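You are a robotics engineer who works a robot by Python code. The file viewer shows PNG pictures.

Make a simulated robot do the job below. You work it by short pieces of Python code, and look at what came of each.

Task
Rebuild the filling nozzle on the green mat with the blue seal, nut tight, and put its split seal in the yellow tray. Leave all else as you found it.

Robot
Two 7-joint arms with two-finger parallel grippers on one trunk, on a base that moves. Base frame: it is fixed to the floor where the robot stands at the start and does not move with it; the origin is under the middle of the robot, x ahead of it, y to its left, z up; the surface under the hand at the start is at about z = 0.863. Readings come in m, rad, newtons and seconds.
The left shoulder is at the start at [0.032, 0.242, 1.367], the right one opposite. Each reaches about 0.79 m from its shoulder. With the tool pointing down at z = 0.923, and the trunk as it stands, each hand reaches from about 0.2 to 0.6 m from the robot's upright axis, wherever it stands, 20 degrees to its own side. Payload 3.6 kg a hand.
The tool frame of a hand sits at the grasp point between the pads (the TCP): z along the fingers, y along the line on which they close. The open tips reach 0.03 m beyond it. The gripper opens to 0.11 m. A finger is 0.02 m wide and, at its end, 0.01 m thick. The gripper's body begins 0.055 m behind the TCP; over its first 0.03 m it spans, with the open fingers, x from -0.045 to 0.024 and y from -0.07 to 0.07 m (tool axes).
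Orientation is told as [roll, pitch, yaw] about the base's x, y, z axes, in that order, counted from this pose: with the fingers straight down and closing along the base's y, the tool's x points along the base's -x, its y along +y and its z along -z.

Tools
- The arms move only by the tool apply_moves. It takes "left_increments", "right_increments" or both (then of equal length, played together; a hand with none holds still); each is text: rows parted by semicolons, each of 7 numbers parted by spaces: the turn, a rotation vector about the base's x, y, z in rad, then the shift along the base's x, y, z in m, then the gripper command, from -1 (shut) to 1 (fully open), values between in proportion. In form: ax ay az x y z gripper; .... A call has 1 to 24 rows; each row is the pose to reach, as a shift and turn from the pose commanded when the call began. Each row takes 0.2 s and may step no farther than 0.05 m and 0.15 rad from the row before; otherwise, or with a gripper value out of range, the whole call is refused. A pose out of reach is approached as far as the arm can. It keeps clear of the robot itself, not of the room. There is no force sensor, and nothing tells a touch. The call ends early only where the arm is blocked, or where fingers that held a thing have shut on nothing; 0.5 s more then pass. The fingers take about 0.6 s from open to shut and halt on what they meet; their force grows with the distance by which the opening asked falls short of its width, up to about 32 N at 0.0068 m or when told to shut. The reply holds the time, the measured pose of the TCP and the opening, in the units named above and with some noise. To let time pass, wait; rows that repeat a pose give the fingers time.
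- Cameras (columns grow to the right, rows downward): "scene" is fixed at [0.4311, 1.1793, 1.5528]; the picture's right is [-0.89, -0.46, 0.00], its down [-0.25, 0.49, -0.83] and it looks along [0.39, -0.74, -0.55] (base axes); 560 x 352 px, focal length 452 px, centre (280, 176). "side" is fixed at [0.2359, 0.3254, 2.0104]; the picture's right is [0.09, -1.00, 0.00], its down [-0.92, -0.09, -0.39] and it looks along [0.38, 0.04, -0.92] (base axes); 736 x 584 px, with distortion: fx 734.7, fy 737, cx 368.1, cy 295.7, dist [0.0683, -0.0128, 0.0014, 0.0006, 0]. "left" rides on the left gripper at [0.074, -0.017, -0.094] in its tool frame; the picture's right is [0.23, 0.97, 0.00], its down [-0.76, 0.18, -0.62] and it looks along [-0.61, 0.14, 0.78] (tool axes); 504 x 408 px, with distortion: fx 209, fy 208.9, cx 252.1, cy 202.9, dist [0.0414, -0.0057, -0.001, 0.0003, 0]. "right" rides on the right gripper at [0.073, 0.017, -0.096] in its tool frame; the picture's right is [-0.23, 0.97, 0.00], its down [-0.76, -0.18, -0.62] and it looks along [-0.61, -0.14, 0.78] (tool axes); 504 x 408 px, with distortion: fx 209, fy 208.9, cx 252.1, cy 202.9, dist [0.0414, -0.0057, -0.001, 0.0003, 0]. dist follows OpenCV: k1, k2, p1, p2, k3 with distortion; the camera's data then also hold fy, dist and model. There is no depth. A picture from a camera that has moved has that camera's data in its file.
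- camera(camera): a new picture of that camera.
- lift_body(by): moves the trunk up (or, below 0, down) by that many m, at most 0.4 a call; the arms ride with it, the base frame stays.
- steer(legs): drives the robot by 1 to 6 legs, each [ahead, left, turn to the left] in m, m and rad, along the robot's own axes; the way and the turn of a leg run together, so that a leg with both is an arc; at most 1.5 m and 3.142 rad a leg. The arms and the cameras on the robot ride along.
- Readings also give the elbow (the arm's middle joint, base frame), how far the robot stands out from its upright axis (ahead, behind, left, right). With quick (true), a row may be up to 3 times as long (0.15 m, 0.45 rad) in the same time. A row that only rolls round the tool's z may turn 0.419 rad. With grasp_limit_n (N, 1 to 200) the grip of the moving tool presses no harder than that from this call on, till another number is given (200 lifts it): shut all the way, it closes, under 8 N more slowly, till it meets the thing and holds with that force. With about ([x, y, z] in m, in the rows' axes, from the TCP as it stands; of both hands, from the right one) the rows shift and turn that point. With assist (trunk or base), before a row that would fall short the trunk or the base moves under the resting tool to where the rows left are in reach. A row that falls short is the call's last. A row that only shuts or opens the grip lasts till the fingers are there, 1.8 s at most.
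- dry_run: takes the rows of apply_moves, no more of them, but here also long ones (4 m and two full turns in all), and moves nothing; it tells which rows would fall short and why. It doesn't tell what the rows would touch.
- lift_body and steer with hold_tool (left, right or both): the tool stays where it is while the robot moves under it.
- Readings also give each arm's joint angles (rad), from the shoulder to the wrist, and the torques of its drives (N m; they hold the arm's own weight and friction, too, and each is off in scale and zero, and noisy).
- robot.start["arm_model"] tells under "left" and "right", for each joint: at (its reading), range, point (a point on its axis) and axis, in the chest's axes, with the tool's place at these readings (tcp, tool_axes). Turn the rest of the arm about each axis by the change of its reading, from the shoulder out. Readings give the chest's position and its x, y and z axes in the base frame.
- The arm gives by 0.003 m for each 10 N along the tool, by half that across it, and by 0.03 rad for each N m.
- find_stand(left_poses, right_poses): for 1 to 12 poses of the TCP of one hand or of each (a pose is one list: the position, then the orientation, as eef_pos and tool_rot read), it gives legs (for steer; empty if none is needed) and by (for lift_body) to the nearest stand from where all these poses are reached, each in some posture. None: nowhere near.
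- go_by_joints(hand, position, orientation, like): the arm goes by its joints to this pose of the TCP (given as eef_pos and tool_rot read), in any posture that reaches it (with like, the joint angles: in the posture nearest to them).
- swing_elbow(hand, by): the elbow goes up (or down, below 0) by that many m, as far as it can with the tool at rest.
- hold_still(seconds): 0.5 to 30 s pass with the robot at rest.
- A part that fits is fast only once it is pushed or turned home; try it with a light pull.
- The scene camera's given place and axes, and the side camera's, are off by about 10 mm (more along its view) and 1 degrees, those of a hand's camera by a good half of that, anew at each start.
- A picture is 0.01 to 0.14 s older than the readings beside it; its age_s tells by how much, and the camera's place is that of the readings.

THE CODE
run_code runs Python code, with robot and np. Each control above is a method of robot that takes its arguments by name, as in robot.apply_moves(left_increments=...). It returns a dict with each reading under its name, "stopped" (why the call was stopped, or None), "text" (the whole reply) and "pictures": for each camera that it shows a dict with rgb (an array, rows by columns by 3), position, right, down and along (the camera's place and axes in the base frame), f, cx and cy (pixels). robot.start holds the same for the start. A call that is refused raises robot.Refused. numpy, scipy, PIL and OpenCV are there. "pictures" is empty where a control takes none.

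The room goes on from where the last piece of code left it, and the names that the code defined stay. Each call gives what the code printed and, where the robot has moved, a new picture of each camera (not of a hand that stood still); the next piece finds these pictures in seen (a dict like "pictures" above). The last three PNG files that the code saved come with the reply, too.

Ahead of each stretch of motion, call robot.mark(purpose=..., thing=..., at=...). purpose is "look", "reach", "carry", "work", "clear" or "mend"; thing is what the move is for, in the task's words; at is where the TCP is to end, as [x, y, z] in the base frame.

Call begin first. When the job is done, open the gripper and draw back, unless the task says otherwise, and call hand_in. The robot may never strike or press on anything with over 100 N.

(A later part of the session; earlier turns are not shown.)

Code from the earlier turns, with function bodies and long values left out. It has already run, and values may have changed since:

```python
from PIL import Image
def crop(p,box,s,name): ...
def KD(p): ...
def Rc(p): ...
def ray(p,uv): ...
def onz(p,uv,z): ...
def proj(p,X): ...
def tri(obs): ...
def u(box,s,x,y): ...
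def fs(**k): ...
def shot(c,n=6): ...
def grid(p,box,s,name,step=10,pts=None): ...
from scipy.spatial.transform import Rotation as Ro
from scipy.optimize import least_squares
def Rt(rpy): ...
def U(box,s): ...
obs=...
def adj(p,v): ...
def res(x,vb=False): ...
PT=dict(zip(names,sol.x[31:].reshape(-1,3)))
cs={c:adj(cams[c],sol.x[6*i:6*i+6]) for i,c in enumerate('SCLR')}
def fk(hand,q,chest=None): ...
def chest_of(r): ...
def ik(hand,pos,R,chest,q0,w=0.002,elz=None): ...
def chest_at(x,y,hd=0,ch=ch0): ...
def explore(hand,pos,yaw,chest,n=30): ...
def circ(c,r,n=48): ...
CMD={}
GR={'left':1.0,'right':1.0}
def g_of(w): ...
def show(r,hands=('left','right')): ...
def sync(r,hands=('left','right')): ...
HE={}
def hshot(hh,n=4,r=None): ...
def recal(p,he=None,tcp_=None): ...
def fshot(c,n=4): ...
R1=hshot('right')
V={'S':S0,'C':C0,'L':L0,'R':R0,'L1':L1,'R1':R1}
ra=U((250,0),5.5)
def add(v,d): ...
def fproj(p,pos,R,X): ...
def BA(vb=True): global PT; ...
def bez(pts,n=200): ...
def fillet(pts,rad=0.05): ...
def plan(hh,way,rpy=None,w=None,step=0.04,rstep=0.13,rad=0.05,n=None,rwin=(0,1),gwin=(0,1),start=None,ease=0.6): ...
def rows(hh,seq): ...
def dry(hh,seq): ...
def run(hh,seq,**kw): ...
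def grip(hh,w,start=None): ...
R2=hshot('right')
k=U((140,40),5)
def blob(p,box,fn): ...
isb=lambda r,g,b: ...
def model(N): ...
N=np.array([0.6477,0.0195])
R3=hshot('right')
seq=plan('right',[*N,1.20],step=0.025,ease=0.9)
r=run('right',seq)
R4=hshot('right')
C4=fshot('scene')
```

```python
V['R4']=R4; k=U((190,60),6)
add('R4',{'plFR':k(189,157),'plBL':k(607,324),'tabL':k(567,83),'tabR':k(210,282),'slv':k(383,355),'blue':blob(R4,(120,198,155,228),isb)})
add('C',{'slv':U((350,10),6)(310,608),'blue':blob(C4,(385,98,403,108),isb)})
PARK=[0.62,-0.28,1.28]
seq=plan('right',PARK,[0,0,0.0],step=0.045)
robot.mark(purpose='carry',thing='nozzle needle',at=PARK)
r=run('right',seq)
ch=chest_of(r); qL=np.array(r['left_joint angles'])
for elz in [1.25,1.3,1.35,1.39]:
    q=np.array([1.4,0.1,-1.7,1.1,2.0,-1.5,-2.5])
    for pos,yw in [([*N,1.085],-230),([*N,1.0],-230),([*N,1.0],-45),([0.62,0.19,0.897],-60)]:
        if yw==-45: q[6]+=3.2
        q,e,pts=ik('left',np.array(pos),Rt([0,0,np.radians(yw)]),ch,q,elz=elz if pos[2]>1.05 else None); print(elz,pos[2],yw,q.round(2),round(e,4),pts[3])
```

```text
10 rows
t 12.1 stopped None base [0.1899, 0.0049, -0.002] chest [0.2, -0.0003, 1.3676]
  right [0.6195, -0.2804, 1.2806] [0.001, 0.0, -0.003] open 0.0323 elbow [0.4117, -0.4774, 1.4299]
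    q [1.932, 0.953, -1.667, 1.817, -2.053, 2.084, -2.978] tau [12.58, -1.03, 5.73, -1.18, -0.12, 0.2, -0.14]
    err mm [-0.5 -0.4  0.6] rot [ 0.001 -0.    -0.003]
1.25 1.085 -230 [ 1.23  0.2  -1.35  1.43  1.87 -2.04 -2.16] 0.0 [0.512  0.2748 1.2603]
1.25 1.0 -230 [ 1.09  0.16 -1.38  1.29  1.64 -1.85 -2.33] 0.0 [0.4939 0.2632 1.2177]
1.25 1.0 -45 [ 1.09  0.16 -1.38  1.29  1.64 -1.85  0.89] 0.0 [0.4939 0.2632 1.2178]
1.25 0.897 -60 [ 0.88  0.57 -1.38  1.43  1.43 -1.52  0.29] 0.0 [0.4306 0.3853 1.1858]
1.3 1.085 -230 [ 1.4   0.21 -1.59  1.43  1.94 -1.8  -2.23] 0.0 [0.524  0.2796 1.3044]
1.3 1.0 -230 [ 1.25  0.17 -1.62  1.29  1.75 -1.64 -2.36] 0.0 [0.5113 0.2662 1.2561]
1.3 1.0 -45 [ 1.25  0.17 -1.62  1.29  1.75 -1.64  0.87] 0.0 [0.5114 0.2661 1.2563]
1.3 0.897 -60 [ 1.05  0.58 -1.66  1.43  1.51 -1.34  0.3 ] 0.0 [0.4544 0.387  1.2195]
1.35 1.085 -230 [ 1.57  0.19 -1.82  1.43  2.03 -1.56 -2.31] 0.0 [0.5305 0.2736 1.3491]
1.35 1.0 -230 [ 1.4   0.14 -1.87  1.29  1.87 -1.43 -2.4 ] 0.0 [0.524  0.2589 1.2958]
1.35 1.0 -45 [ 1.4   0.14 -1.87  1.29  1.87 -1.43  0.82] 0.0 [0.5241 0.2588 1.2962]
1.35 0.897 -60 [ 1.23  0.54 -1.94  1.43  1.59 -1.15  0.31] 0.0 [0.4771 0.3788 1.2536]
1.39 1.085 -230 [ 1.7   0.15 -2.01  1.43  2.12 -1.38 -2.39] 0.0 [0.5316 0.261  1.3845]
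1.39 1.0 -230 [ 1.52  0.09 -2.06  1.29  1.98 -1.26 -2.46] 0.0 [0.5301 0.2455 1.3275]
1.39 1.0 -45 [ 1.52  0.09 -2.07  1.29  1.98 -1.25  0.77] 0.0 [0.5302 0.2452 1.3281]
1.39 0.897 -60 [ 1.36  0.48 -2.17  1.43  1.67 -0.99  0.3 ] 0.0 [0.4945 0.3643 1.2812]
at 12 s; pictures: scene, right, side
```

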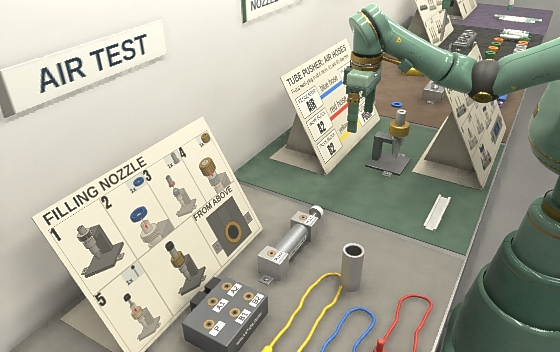

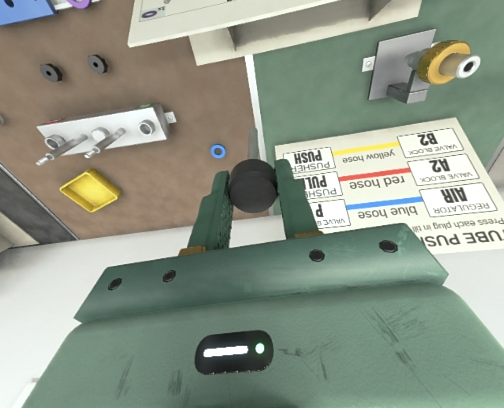

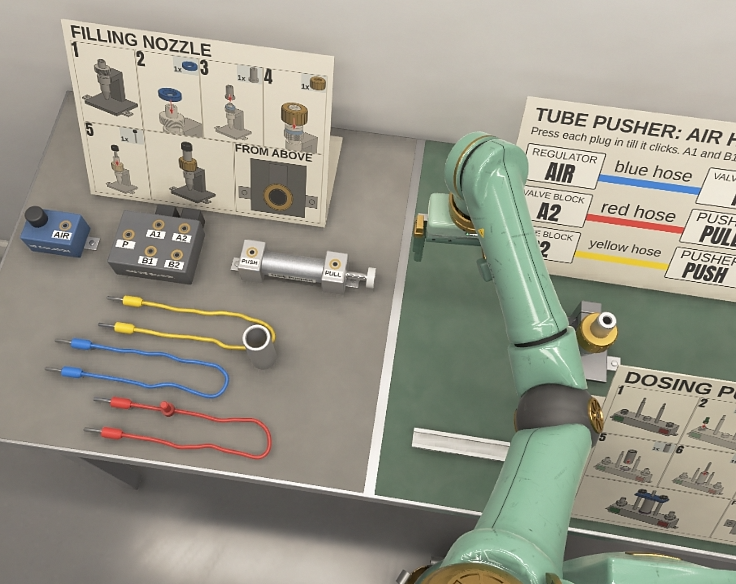

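```python
R5=hshot('right')
YA=np.radians(-258)
qT,e,pts=ik('left',np.array([*N,1.085]),Rt([0,0,YA]),ch,np.array([1.5,0.2,-1.73,1.43,2.0,-1.65,-2.8]),elz=1.33); print(qT,e)
for f in np.linspace(0,1,11):
    p,T,pts=fk('left',qL+(qT-qL)*f,ch); print(round(f,1),'tip',p+T[:,2]*0.03,'dir',T[:,2].round(2),'elbow',pts[3])
seq=plan('left',[[*N,1.12],[*N,1.085]],[0,0,-3.0],n=24,rstep=0.149,ease=0.2); print(len(seq)); dry('left',seq)
```

```text
[ 1.5003  0.2068 -1.7227  1.4318  1.9916 -1.6589 -2.7629] 1.1880493261066784e-06
0.0 tip [0.6976 0.2351 1.0886] dir [-0.  0. -1.] elbow [0.4543 0.1301 1.1922]
0.1 tip [0.7552 0.1955 1.1593] dir [ 0.25 -0.01 -0.97] elbow [0.4696 0.1427 1.2065]
0.2 tip [0.7873 0.1418 1.2228] dir [ 0.43 -0.06 -0.9 ] elbow [0.4828 0.155  1.2212]
0.3 tip [0.796  0.0805 1.2683] dir [ 0.54 -0.13 -0.83] elbow [0.4941 0.1674 1.2359]
0.4 tip [0.7865 0.0204 1.2887] dir [ 0.57 -0.2  -0.8 ] elbow [0.5035 0.18   1.2503]
0.5 tip [ 0.7656 -0.0296  1.2825] dir [ 0.54 -0.25 -0.8 ] elbow [0.5114 0.1933 1.2643]
0.6 tip [ 0.7395 -0.0622  1.2533] dir [ 0.48 -0.27 -0.84] elbow [0.5178 0.2076 1.2779]
0.7 tip [ 0.7129 -0.073   1.2079] dir [ 0.38 -0.24 -0.89] elbow [0.5228 0.223  1.2912]
0.8 tip [ 0.6884 -0.0611  1.1548] dir [ 0.26 -0.17 -0.95] elbow [0.5263 0.2398 1.3042]
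0.9 tip [ 0.6668 -0.0287  1.1019] dir [ 0.13 -0.08 -0.99] elbow [0.5282 0.2579 1.3172]
1.0 tip [0.6477 0.0195 1.055 ] dir [-0. -0. -1.] elbow [0.5284 0.2774 1.3303]
24
left hand would fall short: row 1, 2, 3, 4, 5, 6, 7, 8, 9, 10, 11, 12, 13, 14, 15, 16, 17, 18, 19, 20, 21, 22, 23, 24 (row 1: joint 2, 6 at its end (1 is at the shoulder); short by 0.005 m and 0.052 rad; another posture of the arm reaches the last pose; with assist the robot looks for a place from which the rows are in reach)
at 12 s; pictures: scene, side
```

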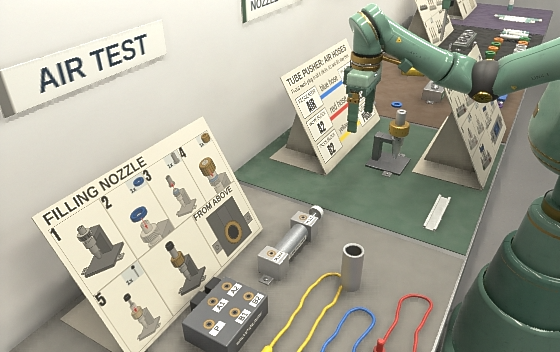

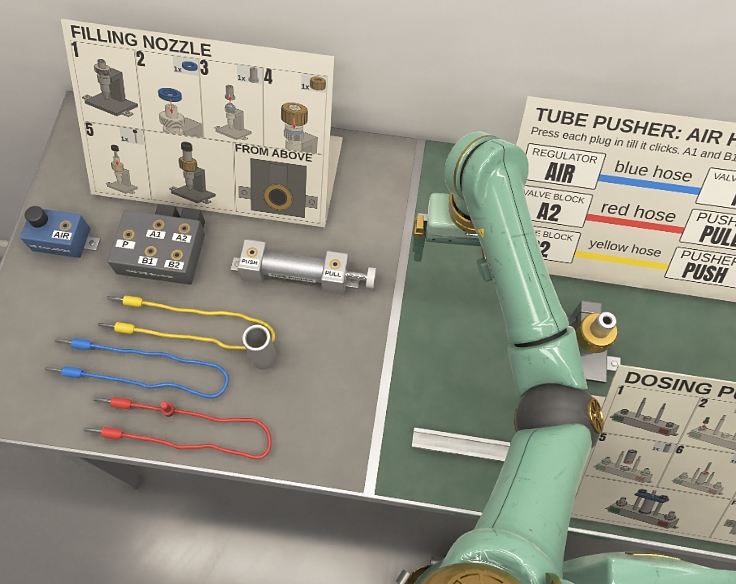

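```python
def wrap(a): return (a+np.pi)%(2*np.pi)-np.pi
qT,e,pts=ik('left',np.array([*N,1.10]),Rt([0,0,YA]),ch,qT,elz=1.335)
robot.mark(purpose='reach',thing='nozzle nut',at=[*N,1.0])
r=robot.go_by_joints(hand='left',position=[*N,1.10],orientation=[0,0,wrap(YA)],like=list(qT))
CMD['left']=(np.array([*N,1.10]),Rt([0,0,YA])); show(r)
L2=hshot('left')
def model(N): return np.vstack([circ([*N,z],r) for z,r in [(1.033,0.0135),(0.993,0.0135),(0.993,0.026),(0.966,0.026)]])
grid(L2,(100,0,400,260),4,'a.png',10,proj(L2,np.vstack([model(N)]+[PT[n] for n in ['plFL','plFR','plBL','tabL','tabR','cardBL']])))
```

```text
t 16.1 stopped None base [0.1899, 0.0049, -0.002] chest [0.1988, 0.0002, 1.3699]
  left [0.6485, 0.0193, 1.0994] [0.001, 0.0, 1.778] open 0.1101 elbow [0.5271, 0.279, 1.3308]
    q [1.489, 0.216, -1.662, 1.445, 2.004, -1.731, -2.735] tau [14.24, -0.96, 10.03, 0.97, 0.0, 0.1, 0.03]
    err mm [ 0.8 -0.2 -0.6] rot [-0.     0.001 -0.002]
  right [0.6199, -0.2801, 1.2809] [0.002, 0.0, 0.005] open 0.0323 elbow [0.4126, -0.4784, 1.4267]
    q [1.902, 0.953, -1.632, 1.815, -2.079, 2.107, -2.997] tau [12.56, -0.71, 6.05, -0.56, -0.03, 0.11, -0.06]
    err mm [-0.1 -0.1  0.9] rot [0.002 0.    0.005]
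at 16 s; pictures: scene, left, side, a.png
```

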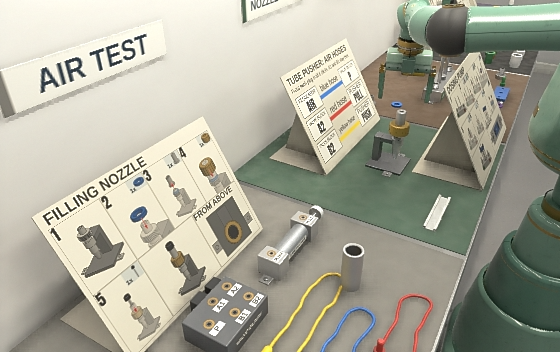

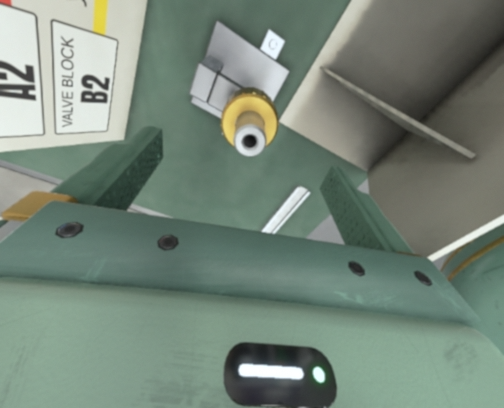

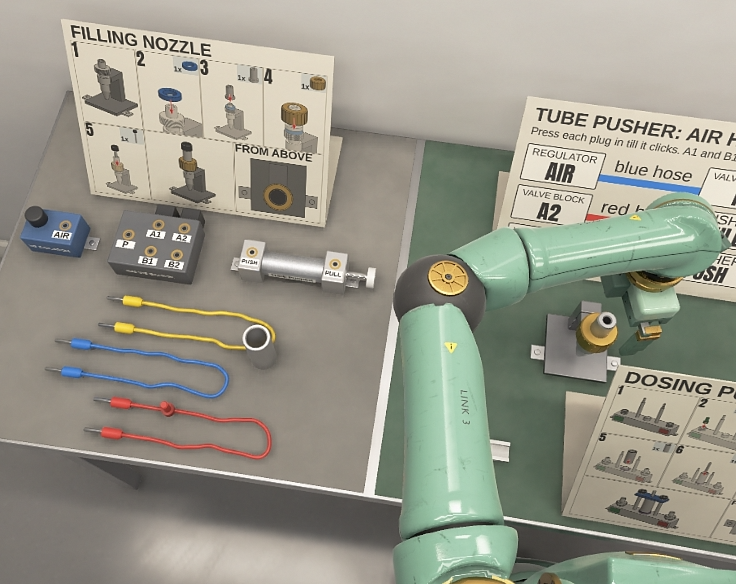

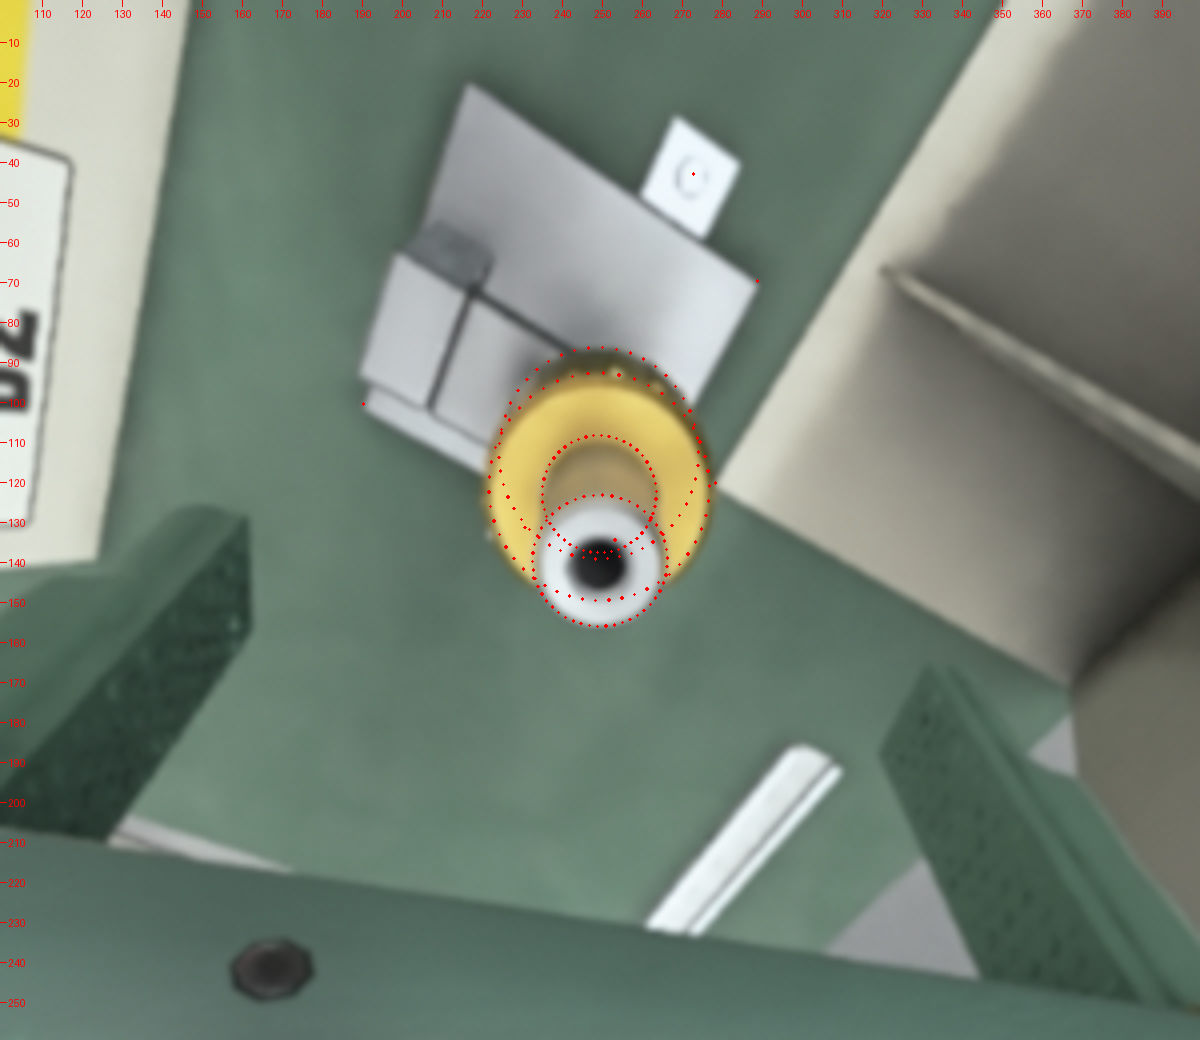

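```python
V['L2']=L2; k=U((100,0),4)
add('L2',{'plFR':k(759,284),'plBL':k(361,408),'tabR':k(691,178),'slv':k(598,565),'tpBL':k(97,560),'plBR':k(468,81)})
add('R1',{'plBR':ra(541,632)})
BA()
for n in ['knob','slv','tabL','tabR','plFL','plBR','cardBL','matFL','blue']: print(n,PT[n])
print((PT['tabL']+PT['tabR'])/2)
N=(PT['knob'][:2]+PT['slv'][:2])/2; print(N)
assert np.abs(N-[0.6477,0.0195]).max()<0.001
seq=plan('left',[*N,1.0],w=0.074,step=0.03,gwin=(0,0.3)); seq+=grip('left',0,seq[-1])
r=run('left',seq)
L3=hshot('left'); grid(L3,(150,40,350,260),4,'a.png',10,proj(L3,model(N)))
R6=hshot('right'); grid(R6,(380,10,504,130),7,'b.png',10)
C6=fshot('scene'); grid(C6,(350,20,480,180),6,'c.png',10)
```

```text
big tabR C [-0.9108 -0.0441]
  fing L 1.18 0.33
  fing R 0.43 0.28
[[ 0.0032  0.0059 -0.0006 -0.0076 -0.0058 -0.0059]
 [-0.005   0.0027  0.0041 -0.0052 -0.0104 -0.0107]
 [-0.0094  0.0024 -0.0024 -0.0153 -0.0016 -0.0007]
 [ 0.006   0.0005 -0.0083 -0.0024  0.0023 -0.0015]] [ 0.0091  0.0553  0.03    0.0222 -0.0626  0.0457  0.0251]
{'L': [0.1, -0.1, 0.2, 0.2, -0.3, -0.1], 'R': [0.3, -0.1, 0.2, -0.1, -0.7, -0.2], 'L1': [-0.2, 0.1, -0.1, 0.1, 0.3, -0.0], 'R1': [-0.2, -0.1, -0.3, -0.1, 0.5, 0.4], 'R2': [0.2, 0.2, 0.1, 0.1, -0.5, 0.3], 'R4': [-0.1, 0.1, -0.0, 0.3, 0.4, -0.4], 'L2': [-0.1, -0.2, -0.1, -0.2, 0.0, -0.3]}
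knob [0.6474 0.0197 1.052 ]
slv [0.6478 0.0196 1.0325]
tabL [0.6512 0.081  0.8649]
tabR [ 0.6432 -0.0424  0.864 ]
plFL [0.6168 0.0702 0.8667]
plBR [ 0.713  -0.0339  0.8669]
cardBL [0.5905 0.0352 0.8631]
matFL [0.4022 0.3273 0.8588]
blue [ 0.7491 -0.4026  0.8654]
[0.6472 0.0193 0.8645]
[0.6476 0.0196]
6 rows
t 18.7 stopped None base [0.1899, 0.0049, -0.002] chest [0.1993, 0.0004, 1.3698]
  left [0.6482, 0.0189, 0.9996] [0.004, 0.0, 1.778] open 0.0519 elbow [0.5144, 0.2657, 1.2635]
    q [1.281, 0.166, -1.684, 1.292, 1.773, -1.587, -2.857] tau [13.56, -1.77, 9.5, 3.0, 0.04, 0.51, 0.0]
    err mm [ 0.6 -0.7 -0.4] rot [-0.001  0.004 -0.002]
at 19 s; pictures: scene, left, side, a.png, b.png, c.png
```

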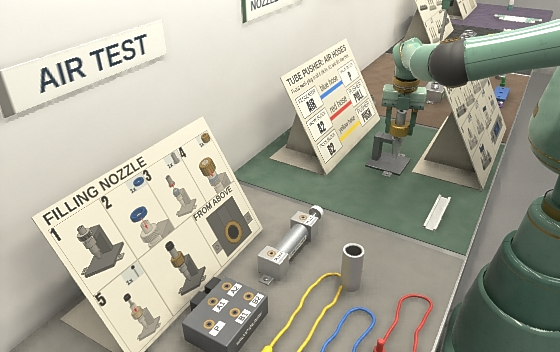

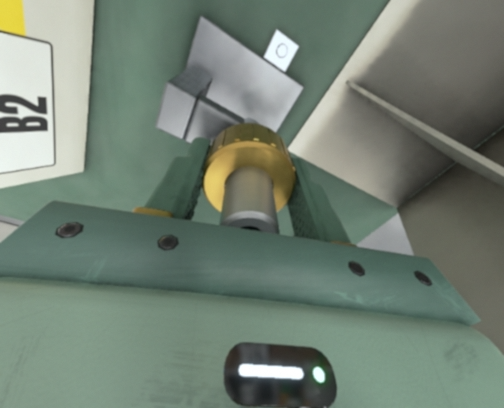

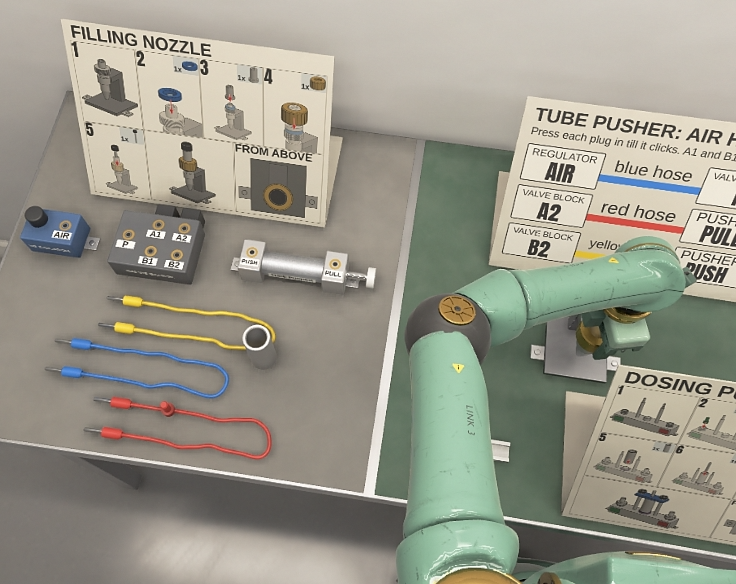

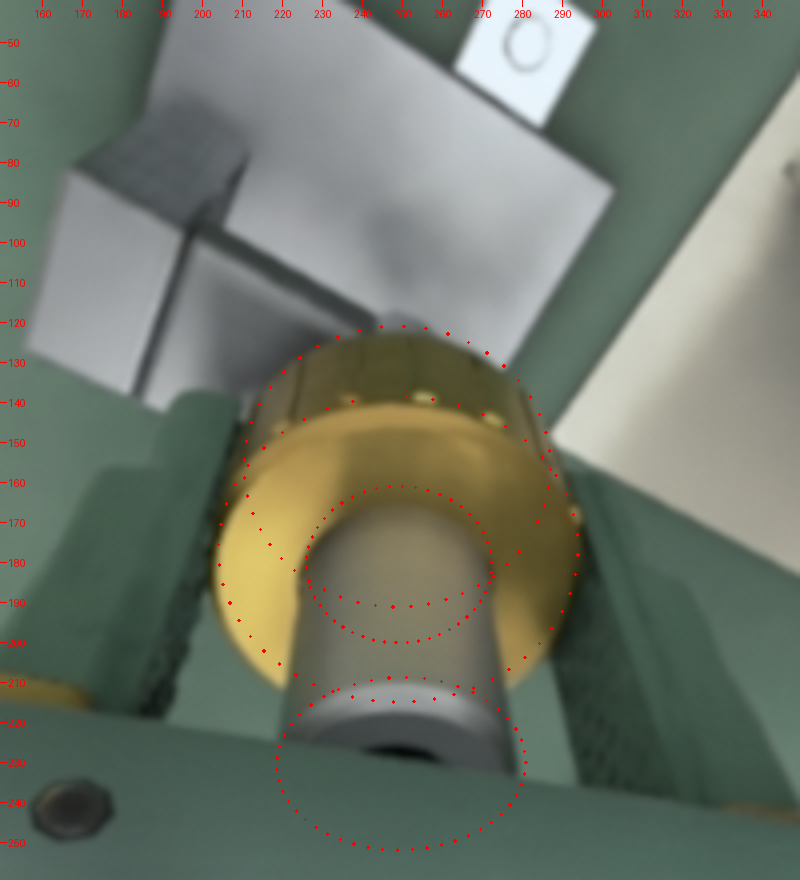

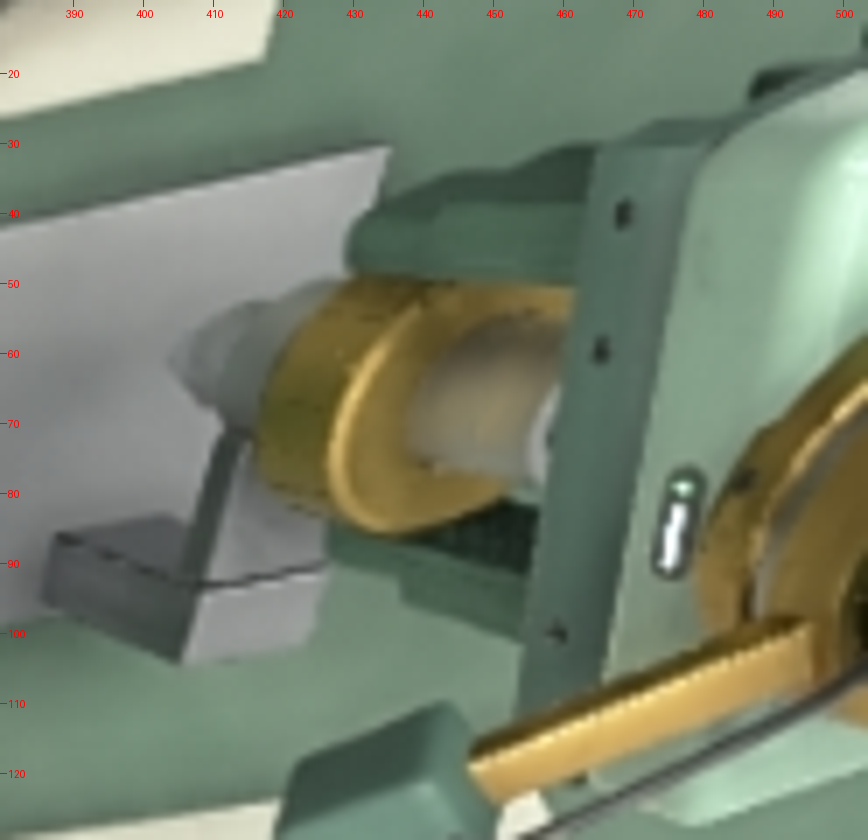

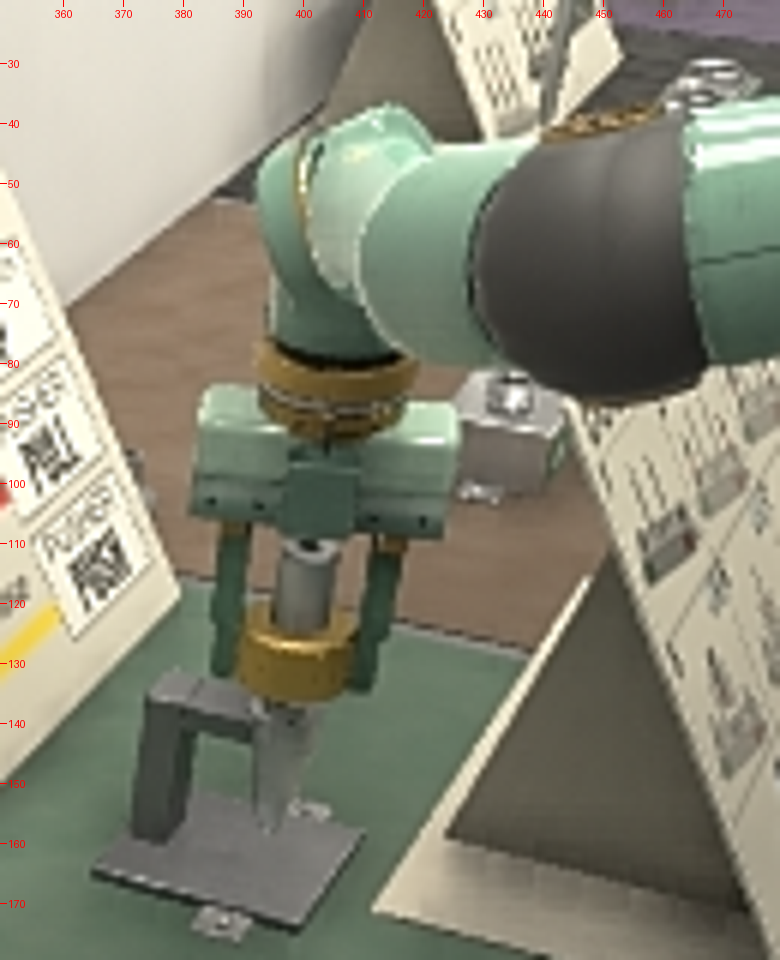

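```python
def turn(hh,deg,dz=0.0,w=None,rstep=0.3,start=None,ease=0.7,gwin=(0,1)):
    p0,R0_,g0=start or (*CMD[hh],GR[hh]); a=np.radians(deg); g1=g0 if w is None else g_of(w)
    for m in range(1,60):
        t=np.arange(0,m+1)/m; f=(1-ease)*t+ease*(1-np.cos(np.pi*t))/2
        if np.diff(f).max()*abs(a)<=rstep: break
    return [(p0+[0,0,dz*x],Ro.from_euler('z',a*x).as_matrix()@R0_,g0+(g1-g0)*np.clip((x-gwin[0])/(gwin[1]-gwin[0]),0,1)) for x in f[1:]]
def views(box=(150,40,350,260)):
    global Lv,Rv,Cv
    Lv=hshot('left'); grid(Lv,box,4,'a.png',10)
    Rv=hshot('right'); grid(Rv,(380,10,504,130),7,'b.png',10)
    Cv=fshot('scene'); grid(Cv,(360,70,440,180),8,'c.png',10)
robot.mark(purpose='work',thing='nozzle nut',at=[*N,1.002])
seq=turn('left',215,dz=0.002)
try: r=run('left',seq)
except robot.Refused as e:
    print(e); r=run('left',turn('left',215))
views()
```

```text
18 rows
t 22.6 stopped None base [0.1899, 0.0049, -0.002] chest [0.1995, -0.0, 1.3677]
  left [0.6463, 0.0203, 0.9995] [0.0, 0.001, -0.749] open 0.0519 elbow [0.5316, 0.2488, 1.3216]
    q [1.508, 0.108, -2.033, 1.306, 1.957, -1.283, 0.824] tau [15.56, -1.55, 11.05, -1.2, 0.06, 0.44, 0.07]
    err mm [-1.3  0.7 -2.5] rot [0.001 0.001 0.001]
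at 23 s; pictures: scene, left, side, a.png, b.png, c.png
```

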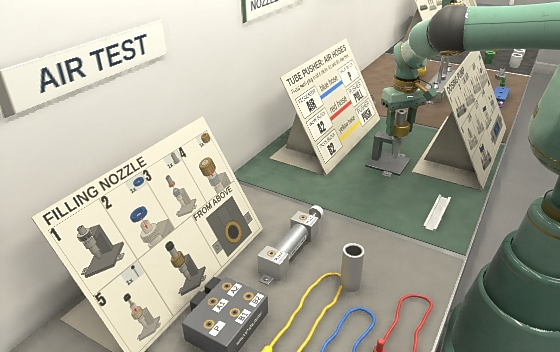

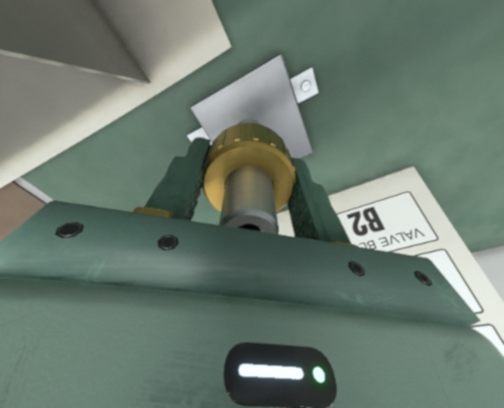

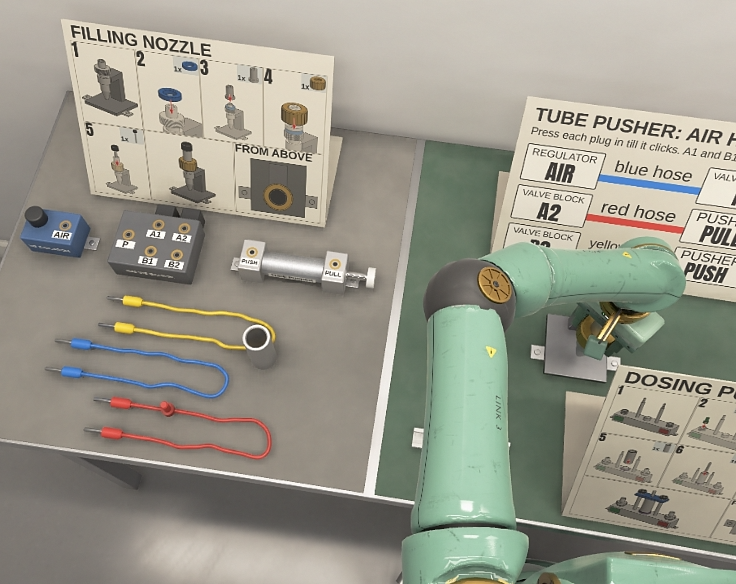

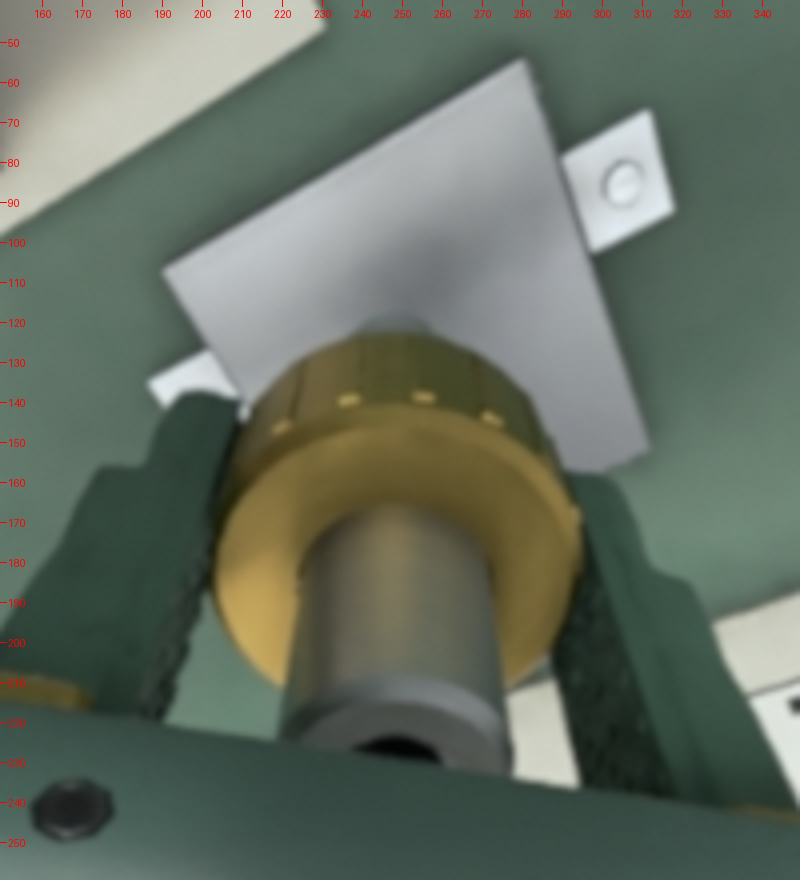

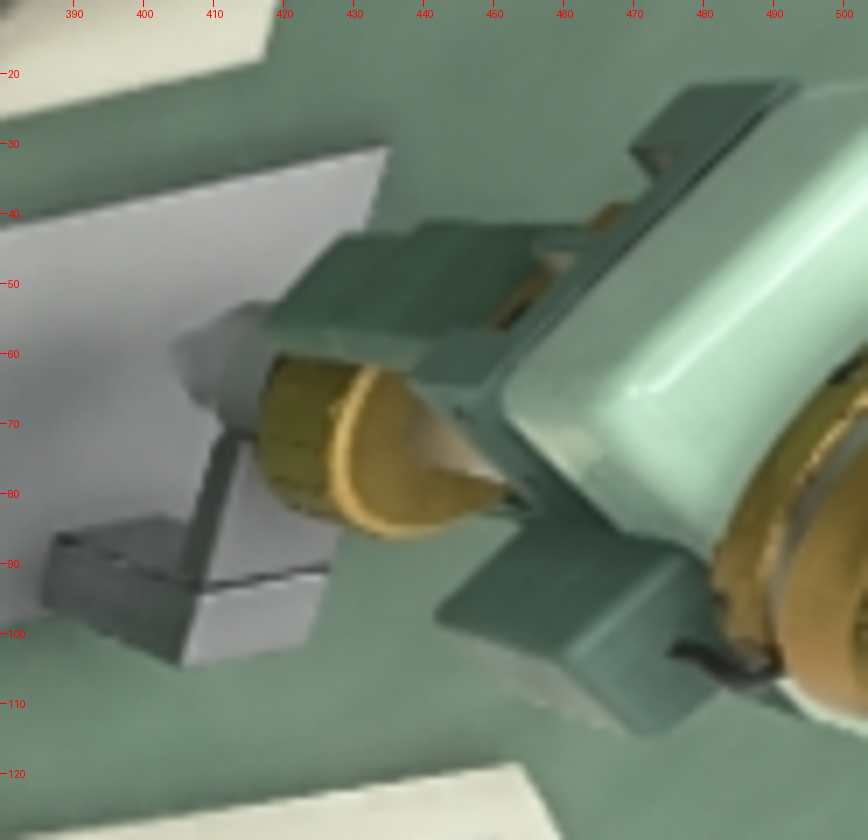

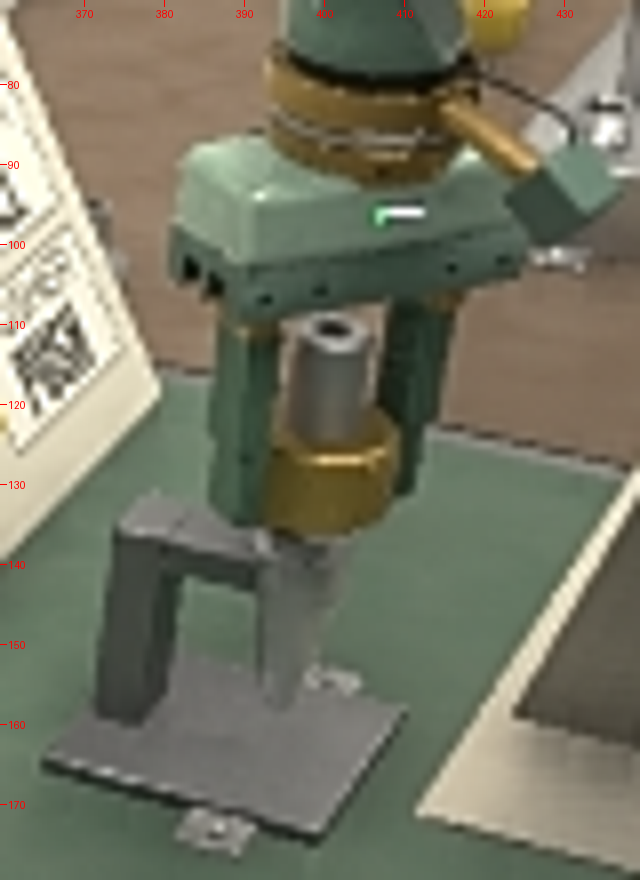

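```python
L4=Lv
seq=grip('left',0.068); seq+=turn('left',-215,dz=-0.001,rstep=0.4,start=seq[-1],ease=0.4); seq+=grip('left',0,seq[-1])
r=run('left',seq); L5=hshot('left')
r=run('left',turn('left',215,dz=0.004,rstep=0.33))
views()
```

```text
14 rows
t 26.8 stopped None base [0.1898, 0.0049, -0.002] chest [0.1997, -0.0014, 1.3686]
  left [0.6471, 0.0189, 1.0001] [0.006, -0.001, 1.775] open 0.0528 elbow [0.516, 0.2656, 1.2657]
    q [1.288, 0.166, -1.686, 1.292, 1.784, -1.59, -2.862] tau [15.34, -0.72, 9.47, 1.04, -0.8, 0.01, 0.07]
    err mm [-0.5 -0.7 -0.9] rot [-0.     0.006 -0.005]
16 rows
t 30.4 stopped None base [0.1899, 0.0049, -0.002] chest [0.2005, 0.0006, 1.3674]
  left [0.645, 0.0195, 1.0004] [0.002, -0.001, -0.75] open 0.0528 elbow [0.5292, 0.2496, 1.3246]
    q [1.515, 0.105, -2.042, 1.309, 1.96, -1.278, 0.822] tau [17.75, -1.63, 12.96, -1.5, -0.27, 0.64, 0.08]
    err mm [-2.6 -0.1 -4.6] rot [ 0.001 -0.002  0.   ]
at 30 s; pictures: scene, side, a.png, b.png, c.png
```

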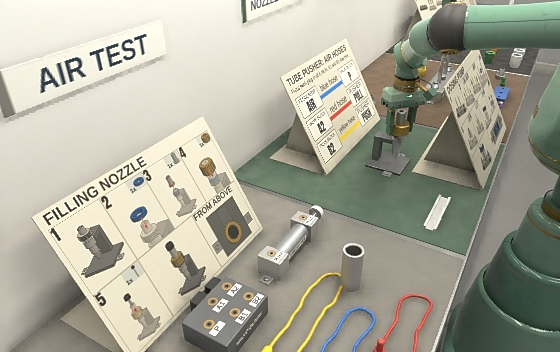

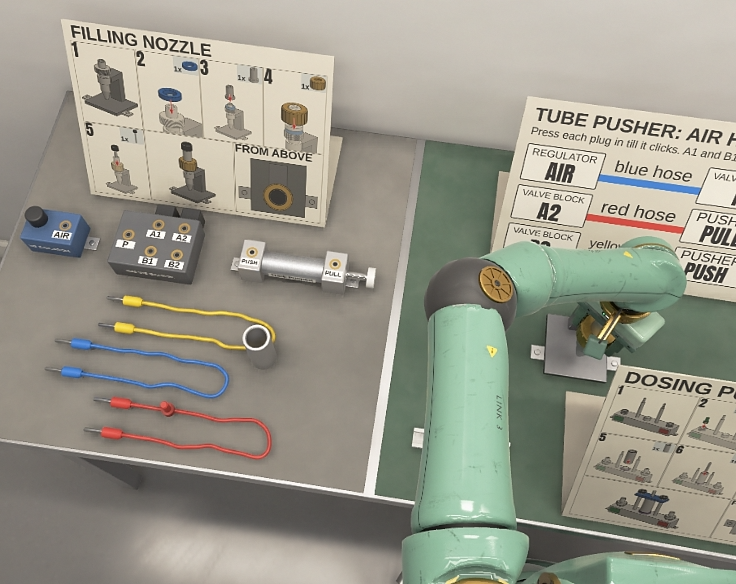

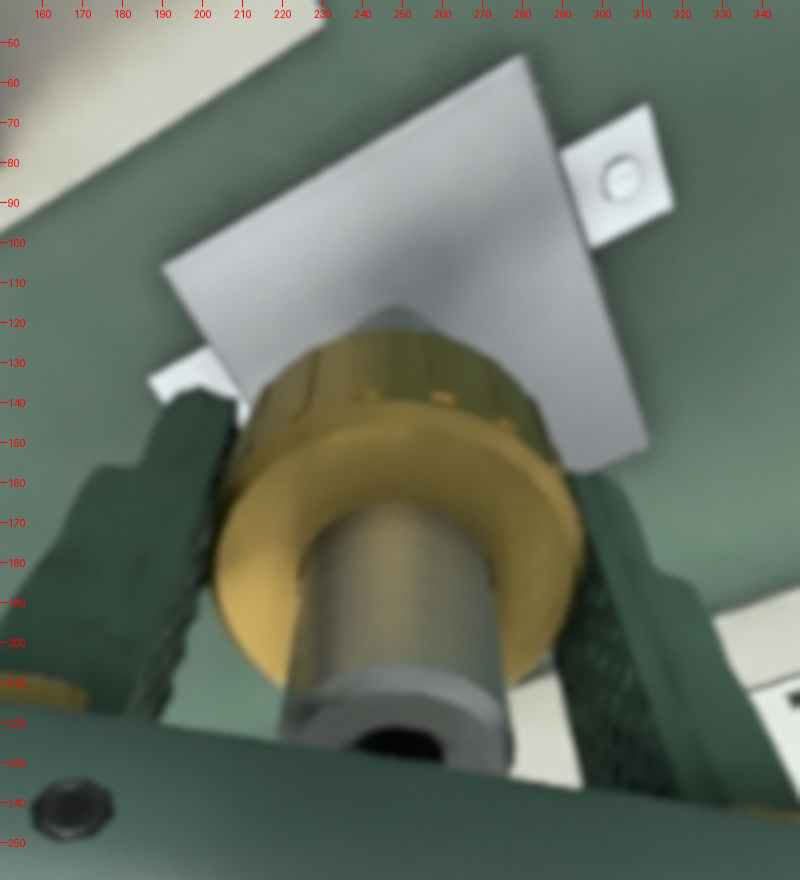

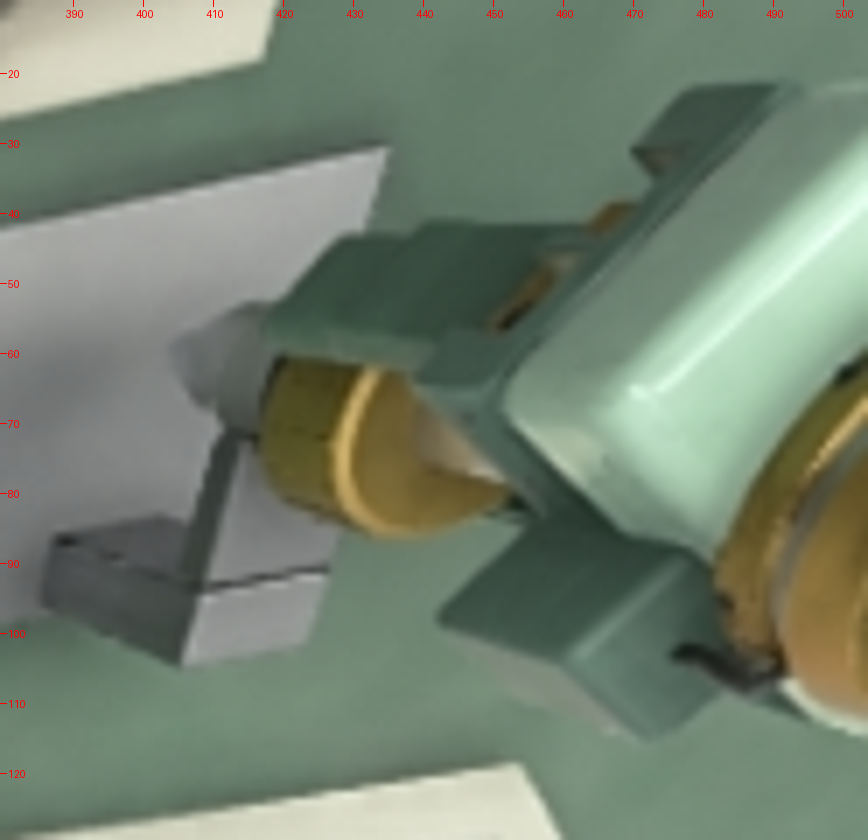

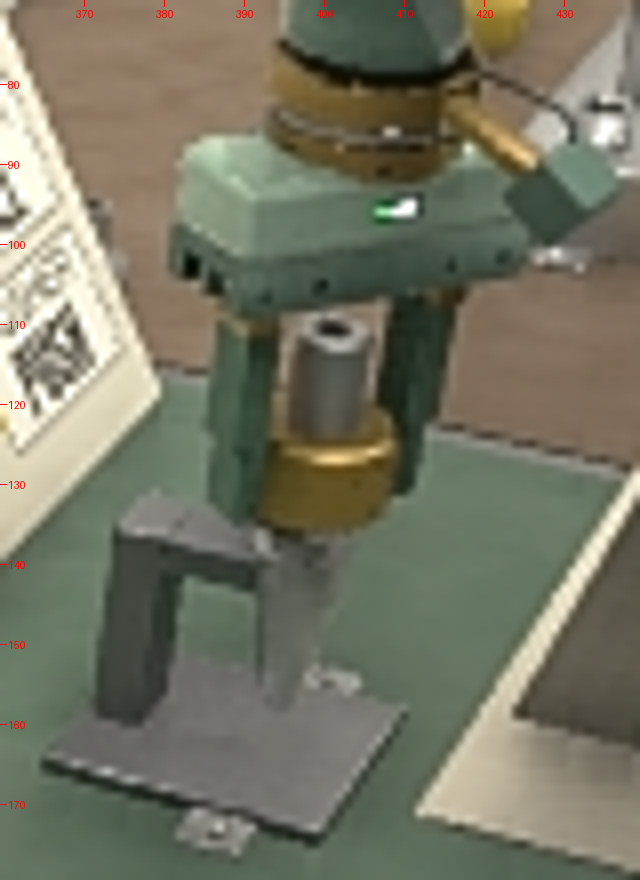

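```python
L6=Lv
def strip(ps,box,s,name):
    ims=[np.array(Image.fromarray(p['rgb']).crop(box).resize((int((box[2]-box[0])*s),int((box[3]-box[1])*s)),Image.BICUBIC)) for p in ps]
    Image.fromarray(np.hstack(ims)).save(name)
strip([L3,L4,L5,L6],(195,105,305,240),3.6,'a.png')
def pnp(p,d,rot=0.002):
    X=np.array([PT[n] for n in d]); uv=np.array(list(d.values())); t,R=p['tcp']; a,B=HE[p['hand']]
    def f(x):
        R2_=Ro.from_rotvec(x[3:]).as_matrix()@R
        return np.r_[(fproj(p,t+x[:3]+R2_@a,R2_@B,X)-uv).ravel()/0.4,x[3:]/rot,x[:3]/0.005]
    s=least_squares(f,np.zeros(6),x_scale=1e-3); return t+s.x[:3],s.x[3:],(s.fun[:2*len(d)]*0.4).round(1)
k=U((150,40),4)
print(pnp(L3,{'plFR':k(615,188),'tabR':k(527,43)}))
print(pnp(L4,{'plFR':k(161,270),'plFL':k(525,58),'plBL':k(651,449),'tabL':k(623,183),'cardBL':k(327,29)}))
print(pnp(L6,{'plFR':k(161,266),'plFL':k(524,53),'plBL':k(650,444),'tabL':k(622,179),'cardBL':k(326,25)}))
```

```text
(array([0.6479, 0.0182, 0.9979]), array([-0.    , -0.    , -0.0001]), array([-0.1, -0. ,  0.1,  0. ]))
(array([0.6465, 0.0202, 0.9988]), array([0.0001, 0.0002, 0.0005]), array([ 0.3,  0.3, -0.2,  0.2,  0.2, -0.3,  0. ,  0.4, -0.2, -0.6]))
(array([0.6468, 0.0199, 1.    ]), array([0.0001, 0.0001, 0.0005]), array([ 0.3,  0.3, -0.3,  0.3,  0.2, -0.2,  0. ,  0.3, -0.2, -0.7]))
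at 30 s; pictures: a.png
```

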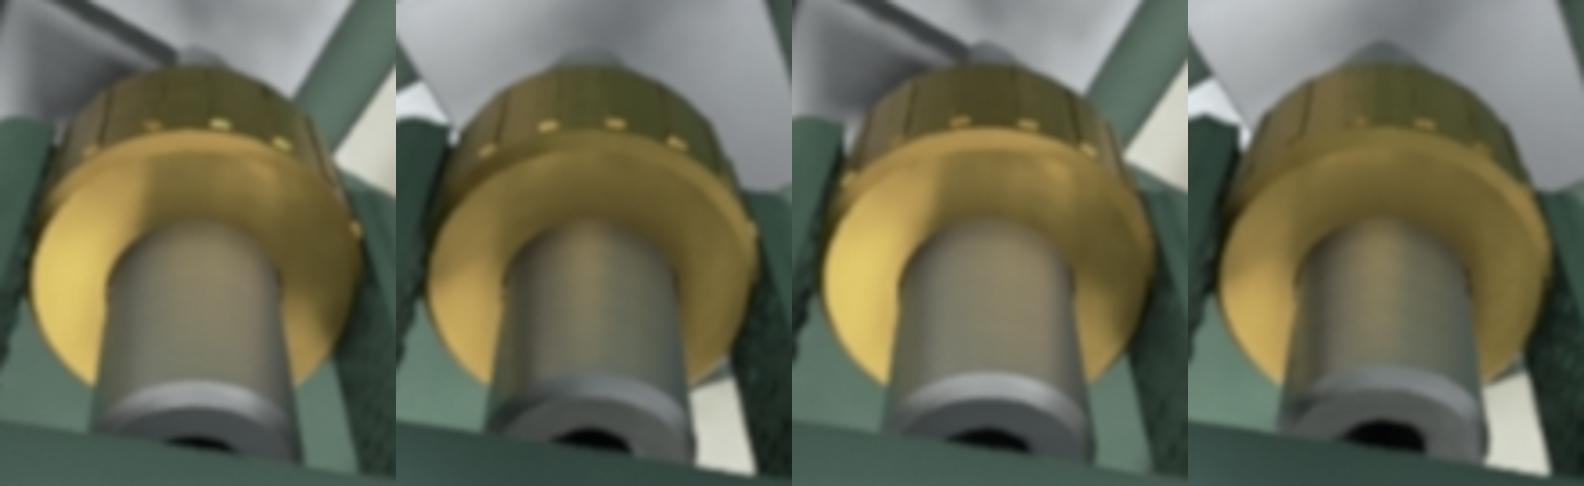

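```python
seq=grip('left',0.068); seq+=turn('left',-215,dz=-0.003,rstep=0.4,start=seq[-1],ease=0.4); seq+=grip('left',0,seq[-1])
r=run('left',seq); L7=hshot('left')
r=run('left',turn('left',215,dz=0.004,rstep=0.33))
views(); L8=Lv; strip([L6,L7,L8],(195,105,305,240),4,'a.png')
```

```text
14 rows
t 34.5 stopped None base [0.1898, 0.0049, -0.002] chest [0.2001, 0.0002, 1.3675]
  left [0.6475, 0.0198, 1.0022] [0.002, -0.001, 1.781] open 0.0538 elbow [0.516, 0.2665, 1.2678]
    q [1.297, 0.169, -1.695, 1.302, 1.785, -1.581, -2.852] tau [14.05, -1.59, 8.64, 1.12, -0.57, 0.2, 0.1]
    err mm [-0.1  0.2  0.2] rot [0.001 0.002 0.001]
16 rows
t 38.1 stopped None base [0.1899, 0.0049, -0.002] chest [0.1997, 0.0006, 1.3687]
  left [0.6466, 0.0202, 1.0037] [0.001, 0.001, -0.748] open 0.0538 elbow [0.5293, 0.2496, 1.3258]
    q [1.51, 0.108, -2.032, 1.307, 1.958, -1.288, 0.826] tau [17.71, -1.18, 12.35, -2.16, -0.36, 0.43, 0.08]
    err mm [-1.   0.6 -2.3] rot [0.001 0.    0.002]
at 38 s; pictures: scene, side, b.png, c.png, a.png
```

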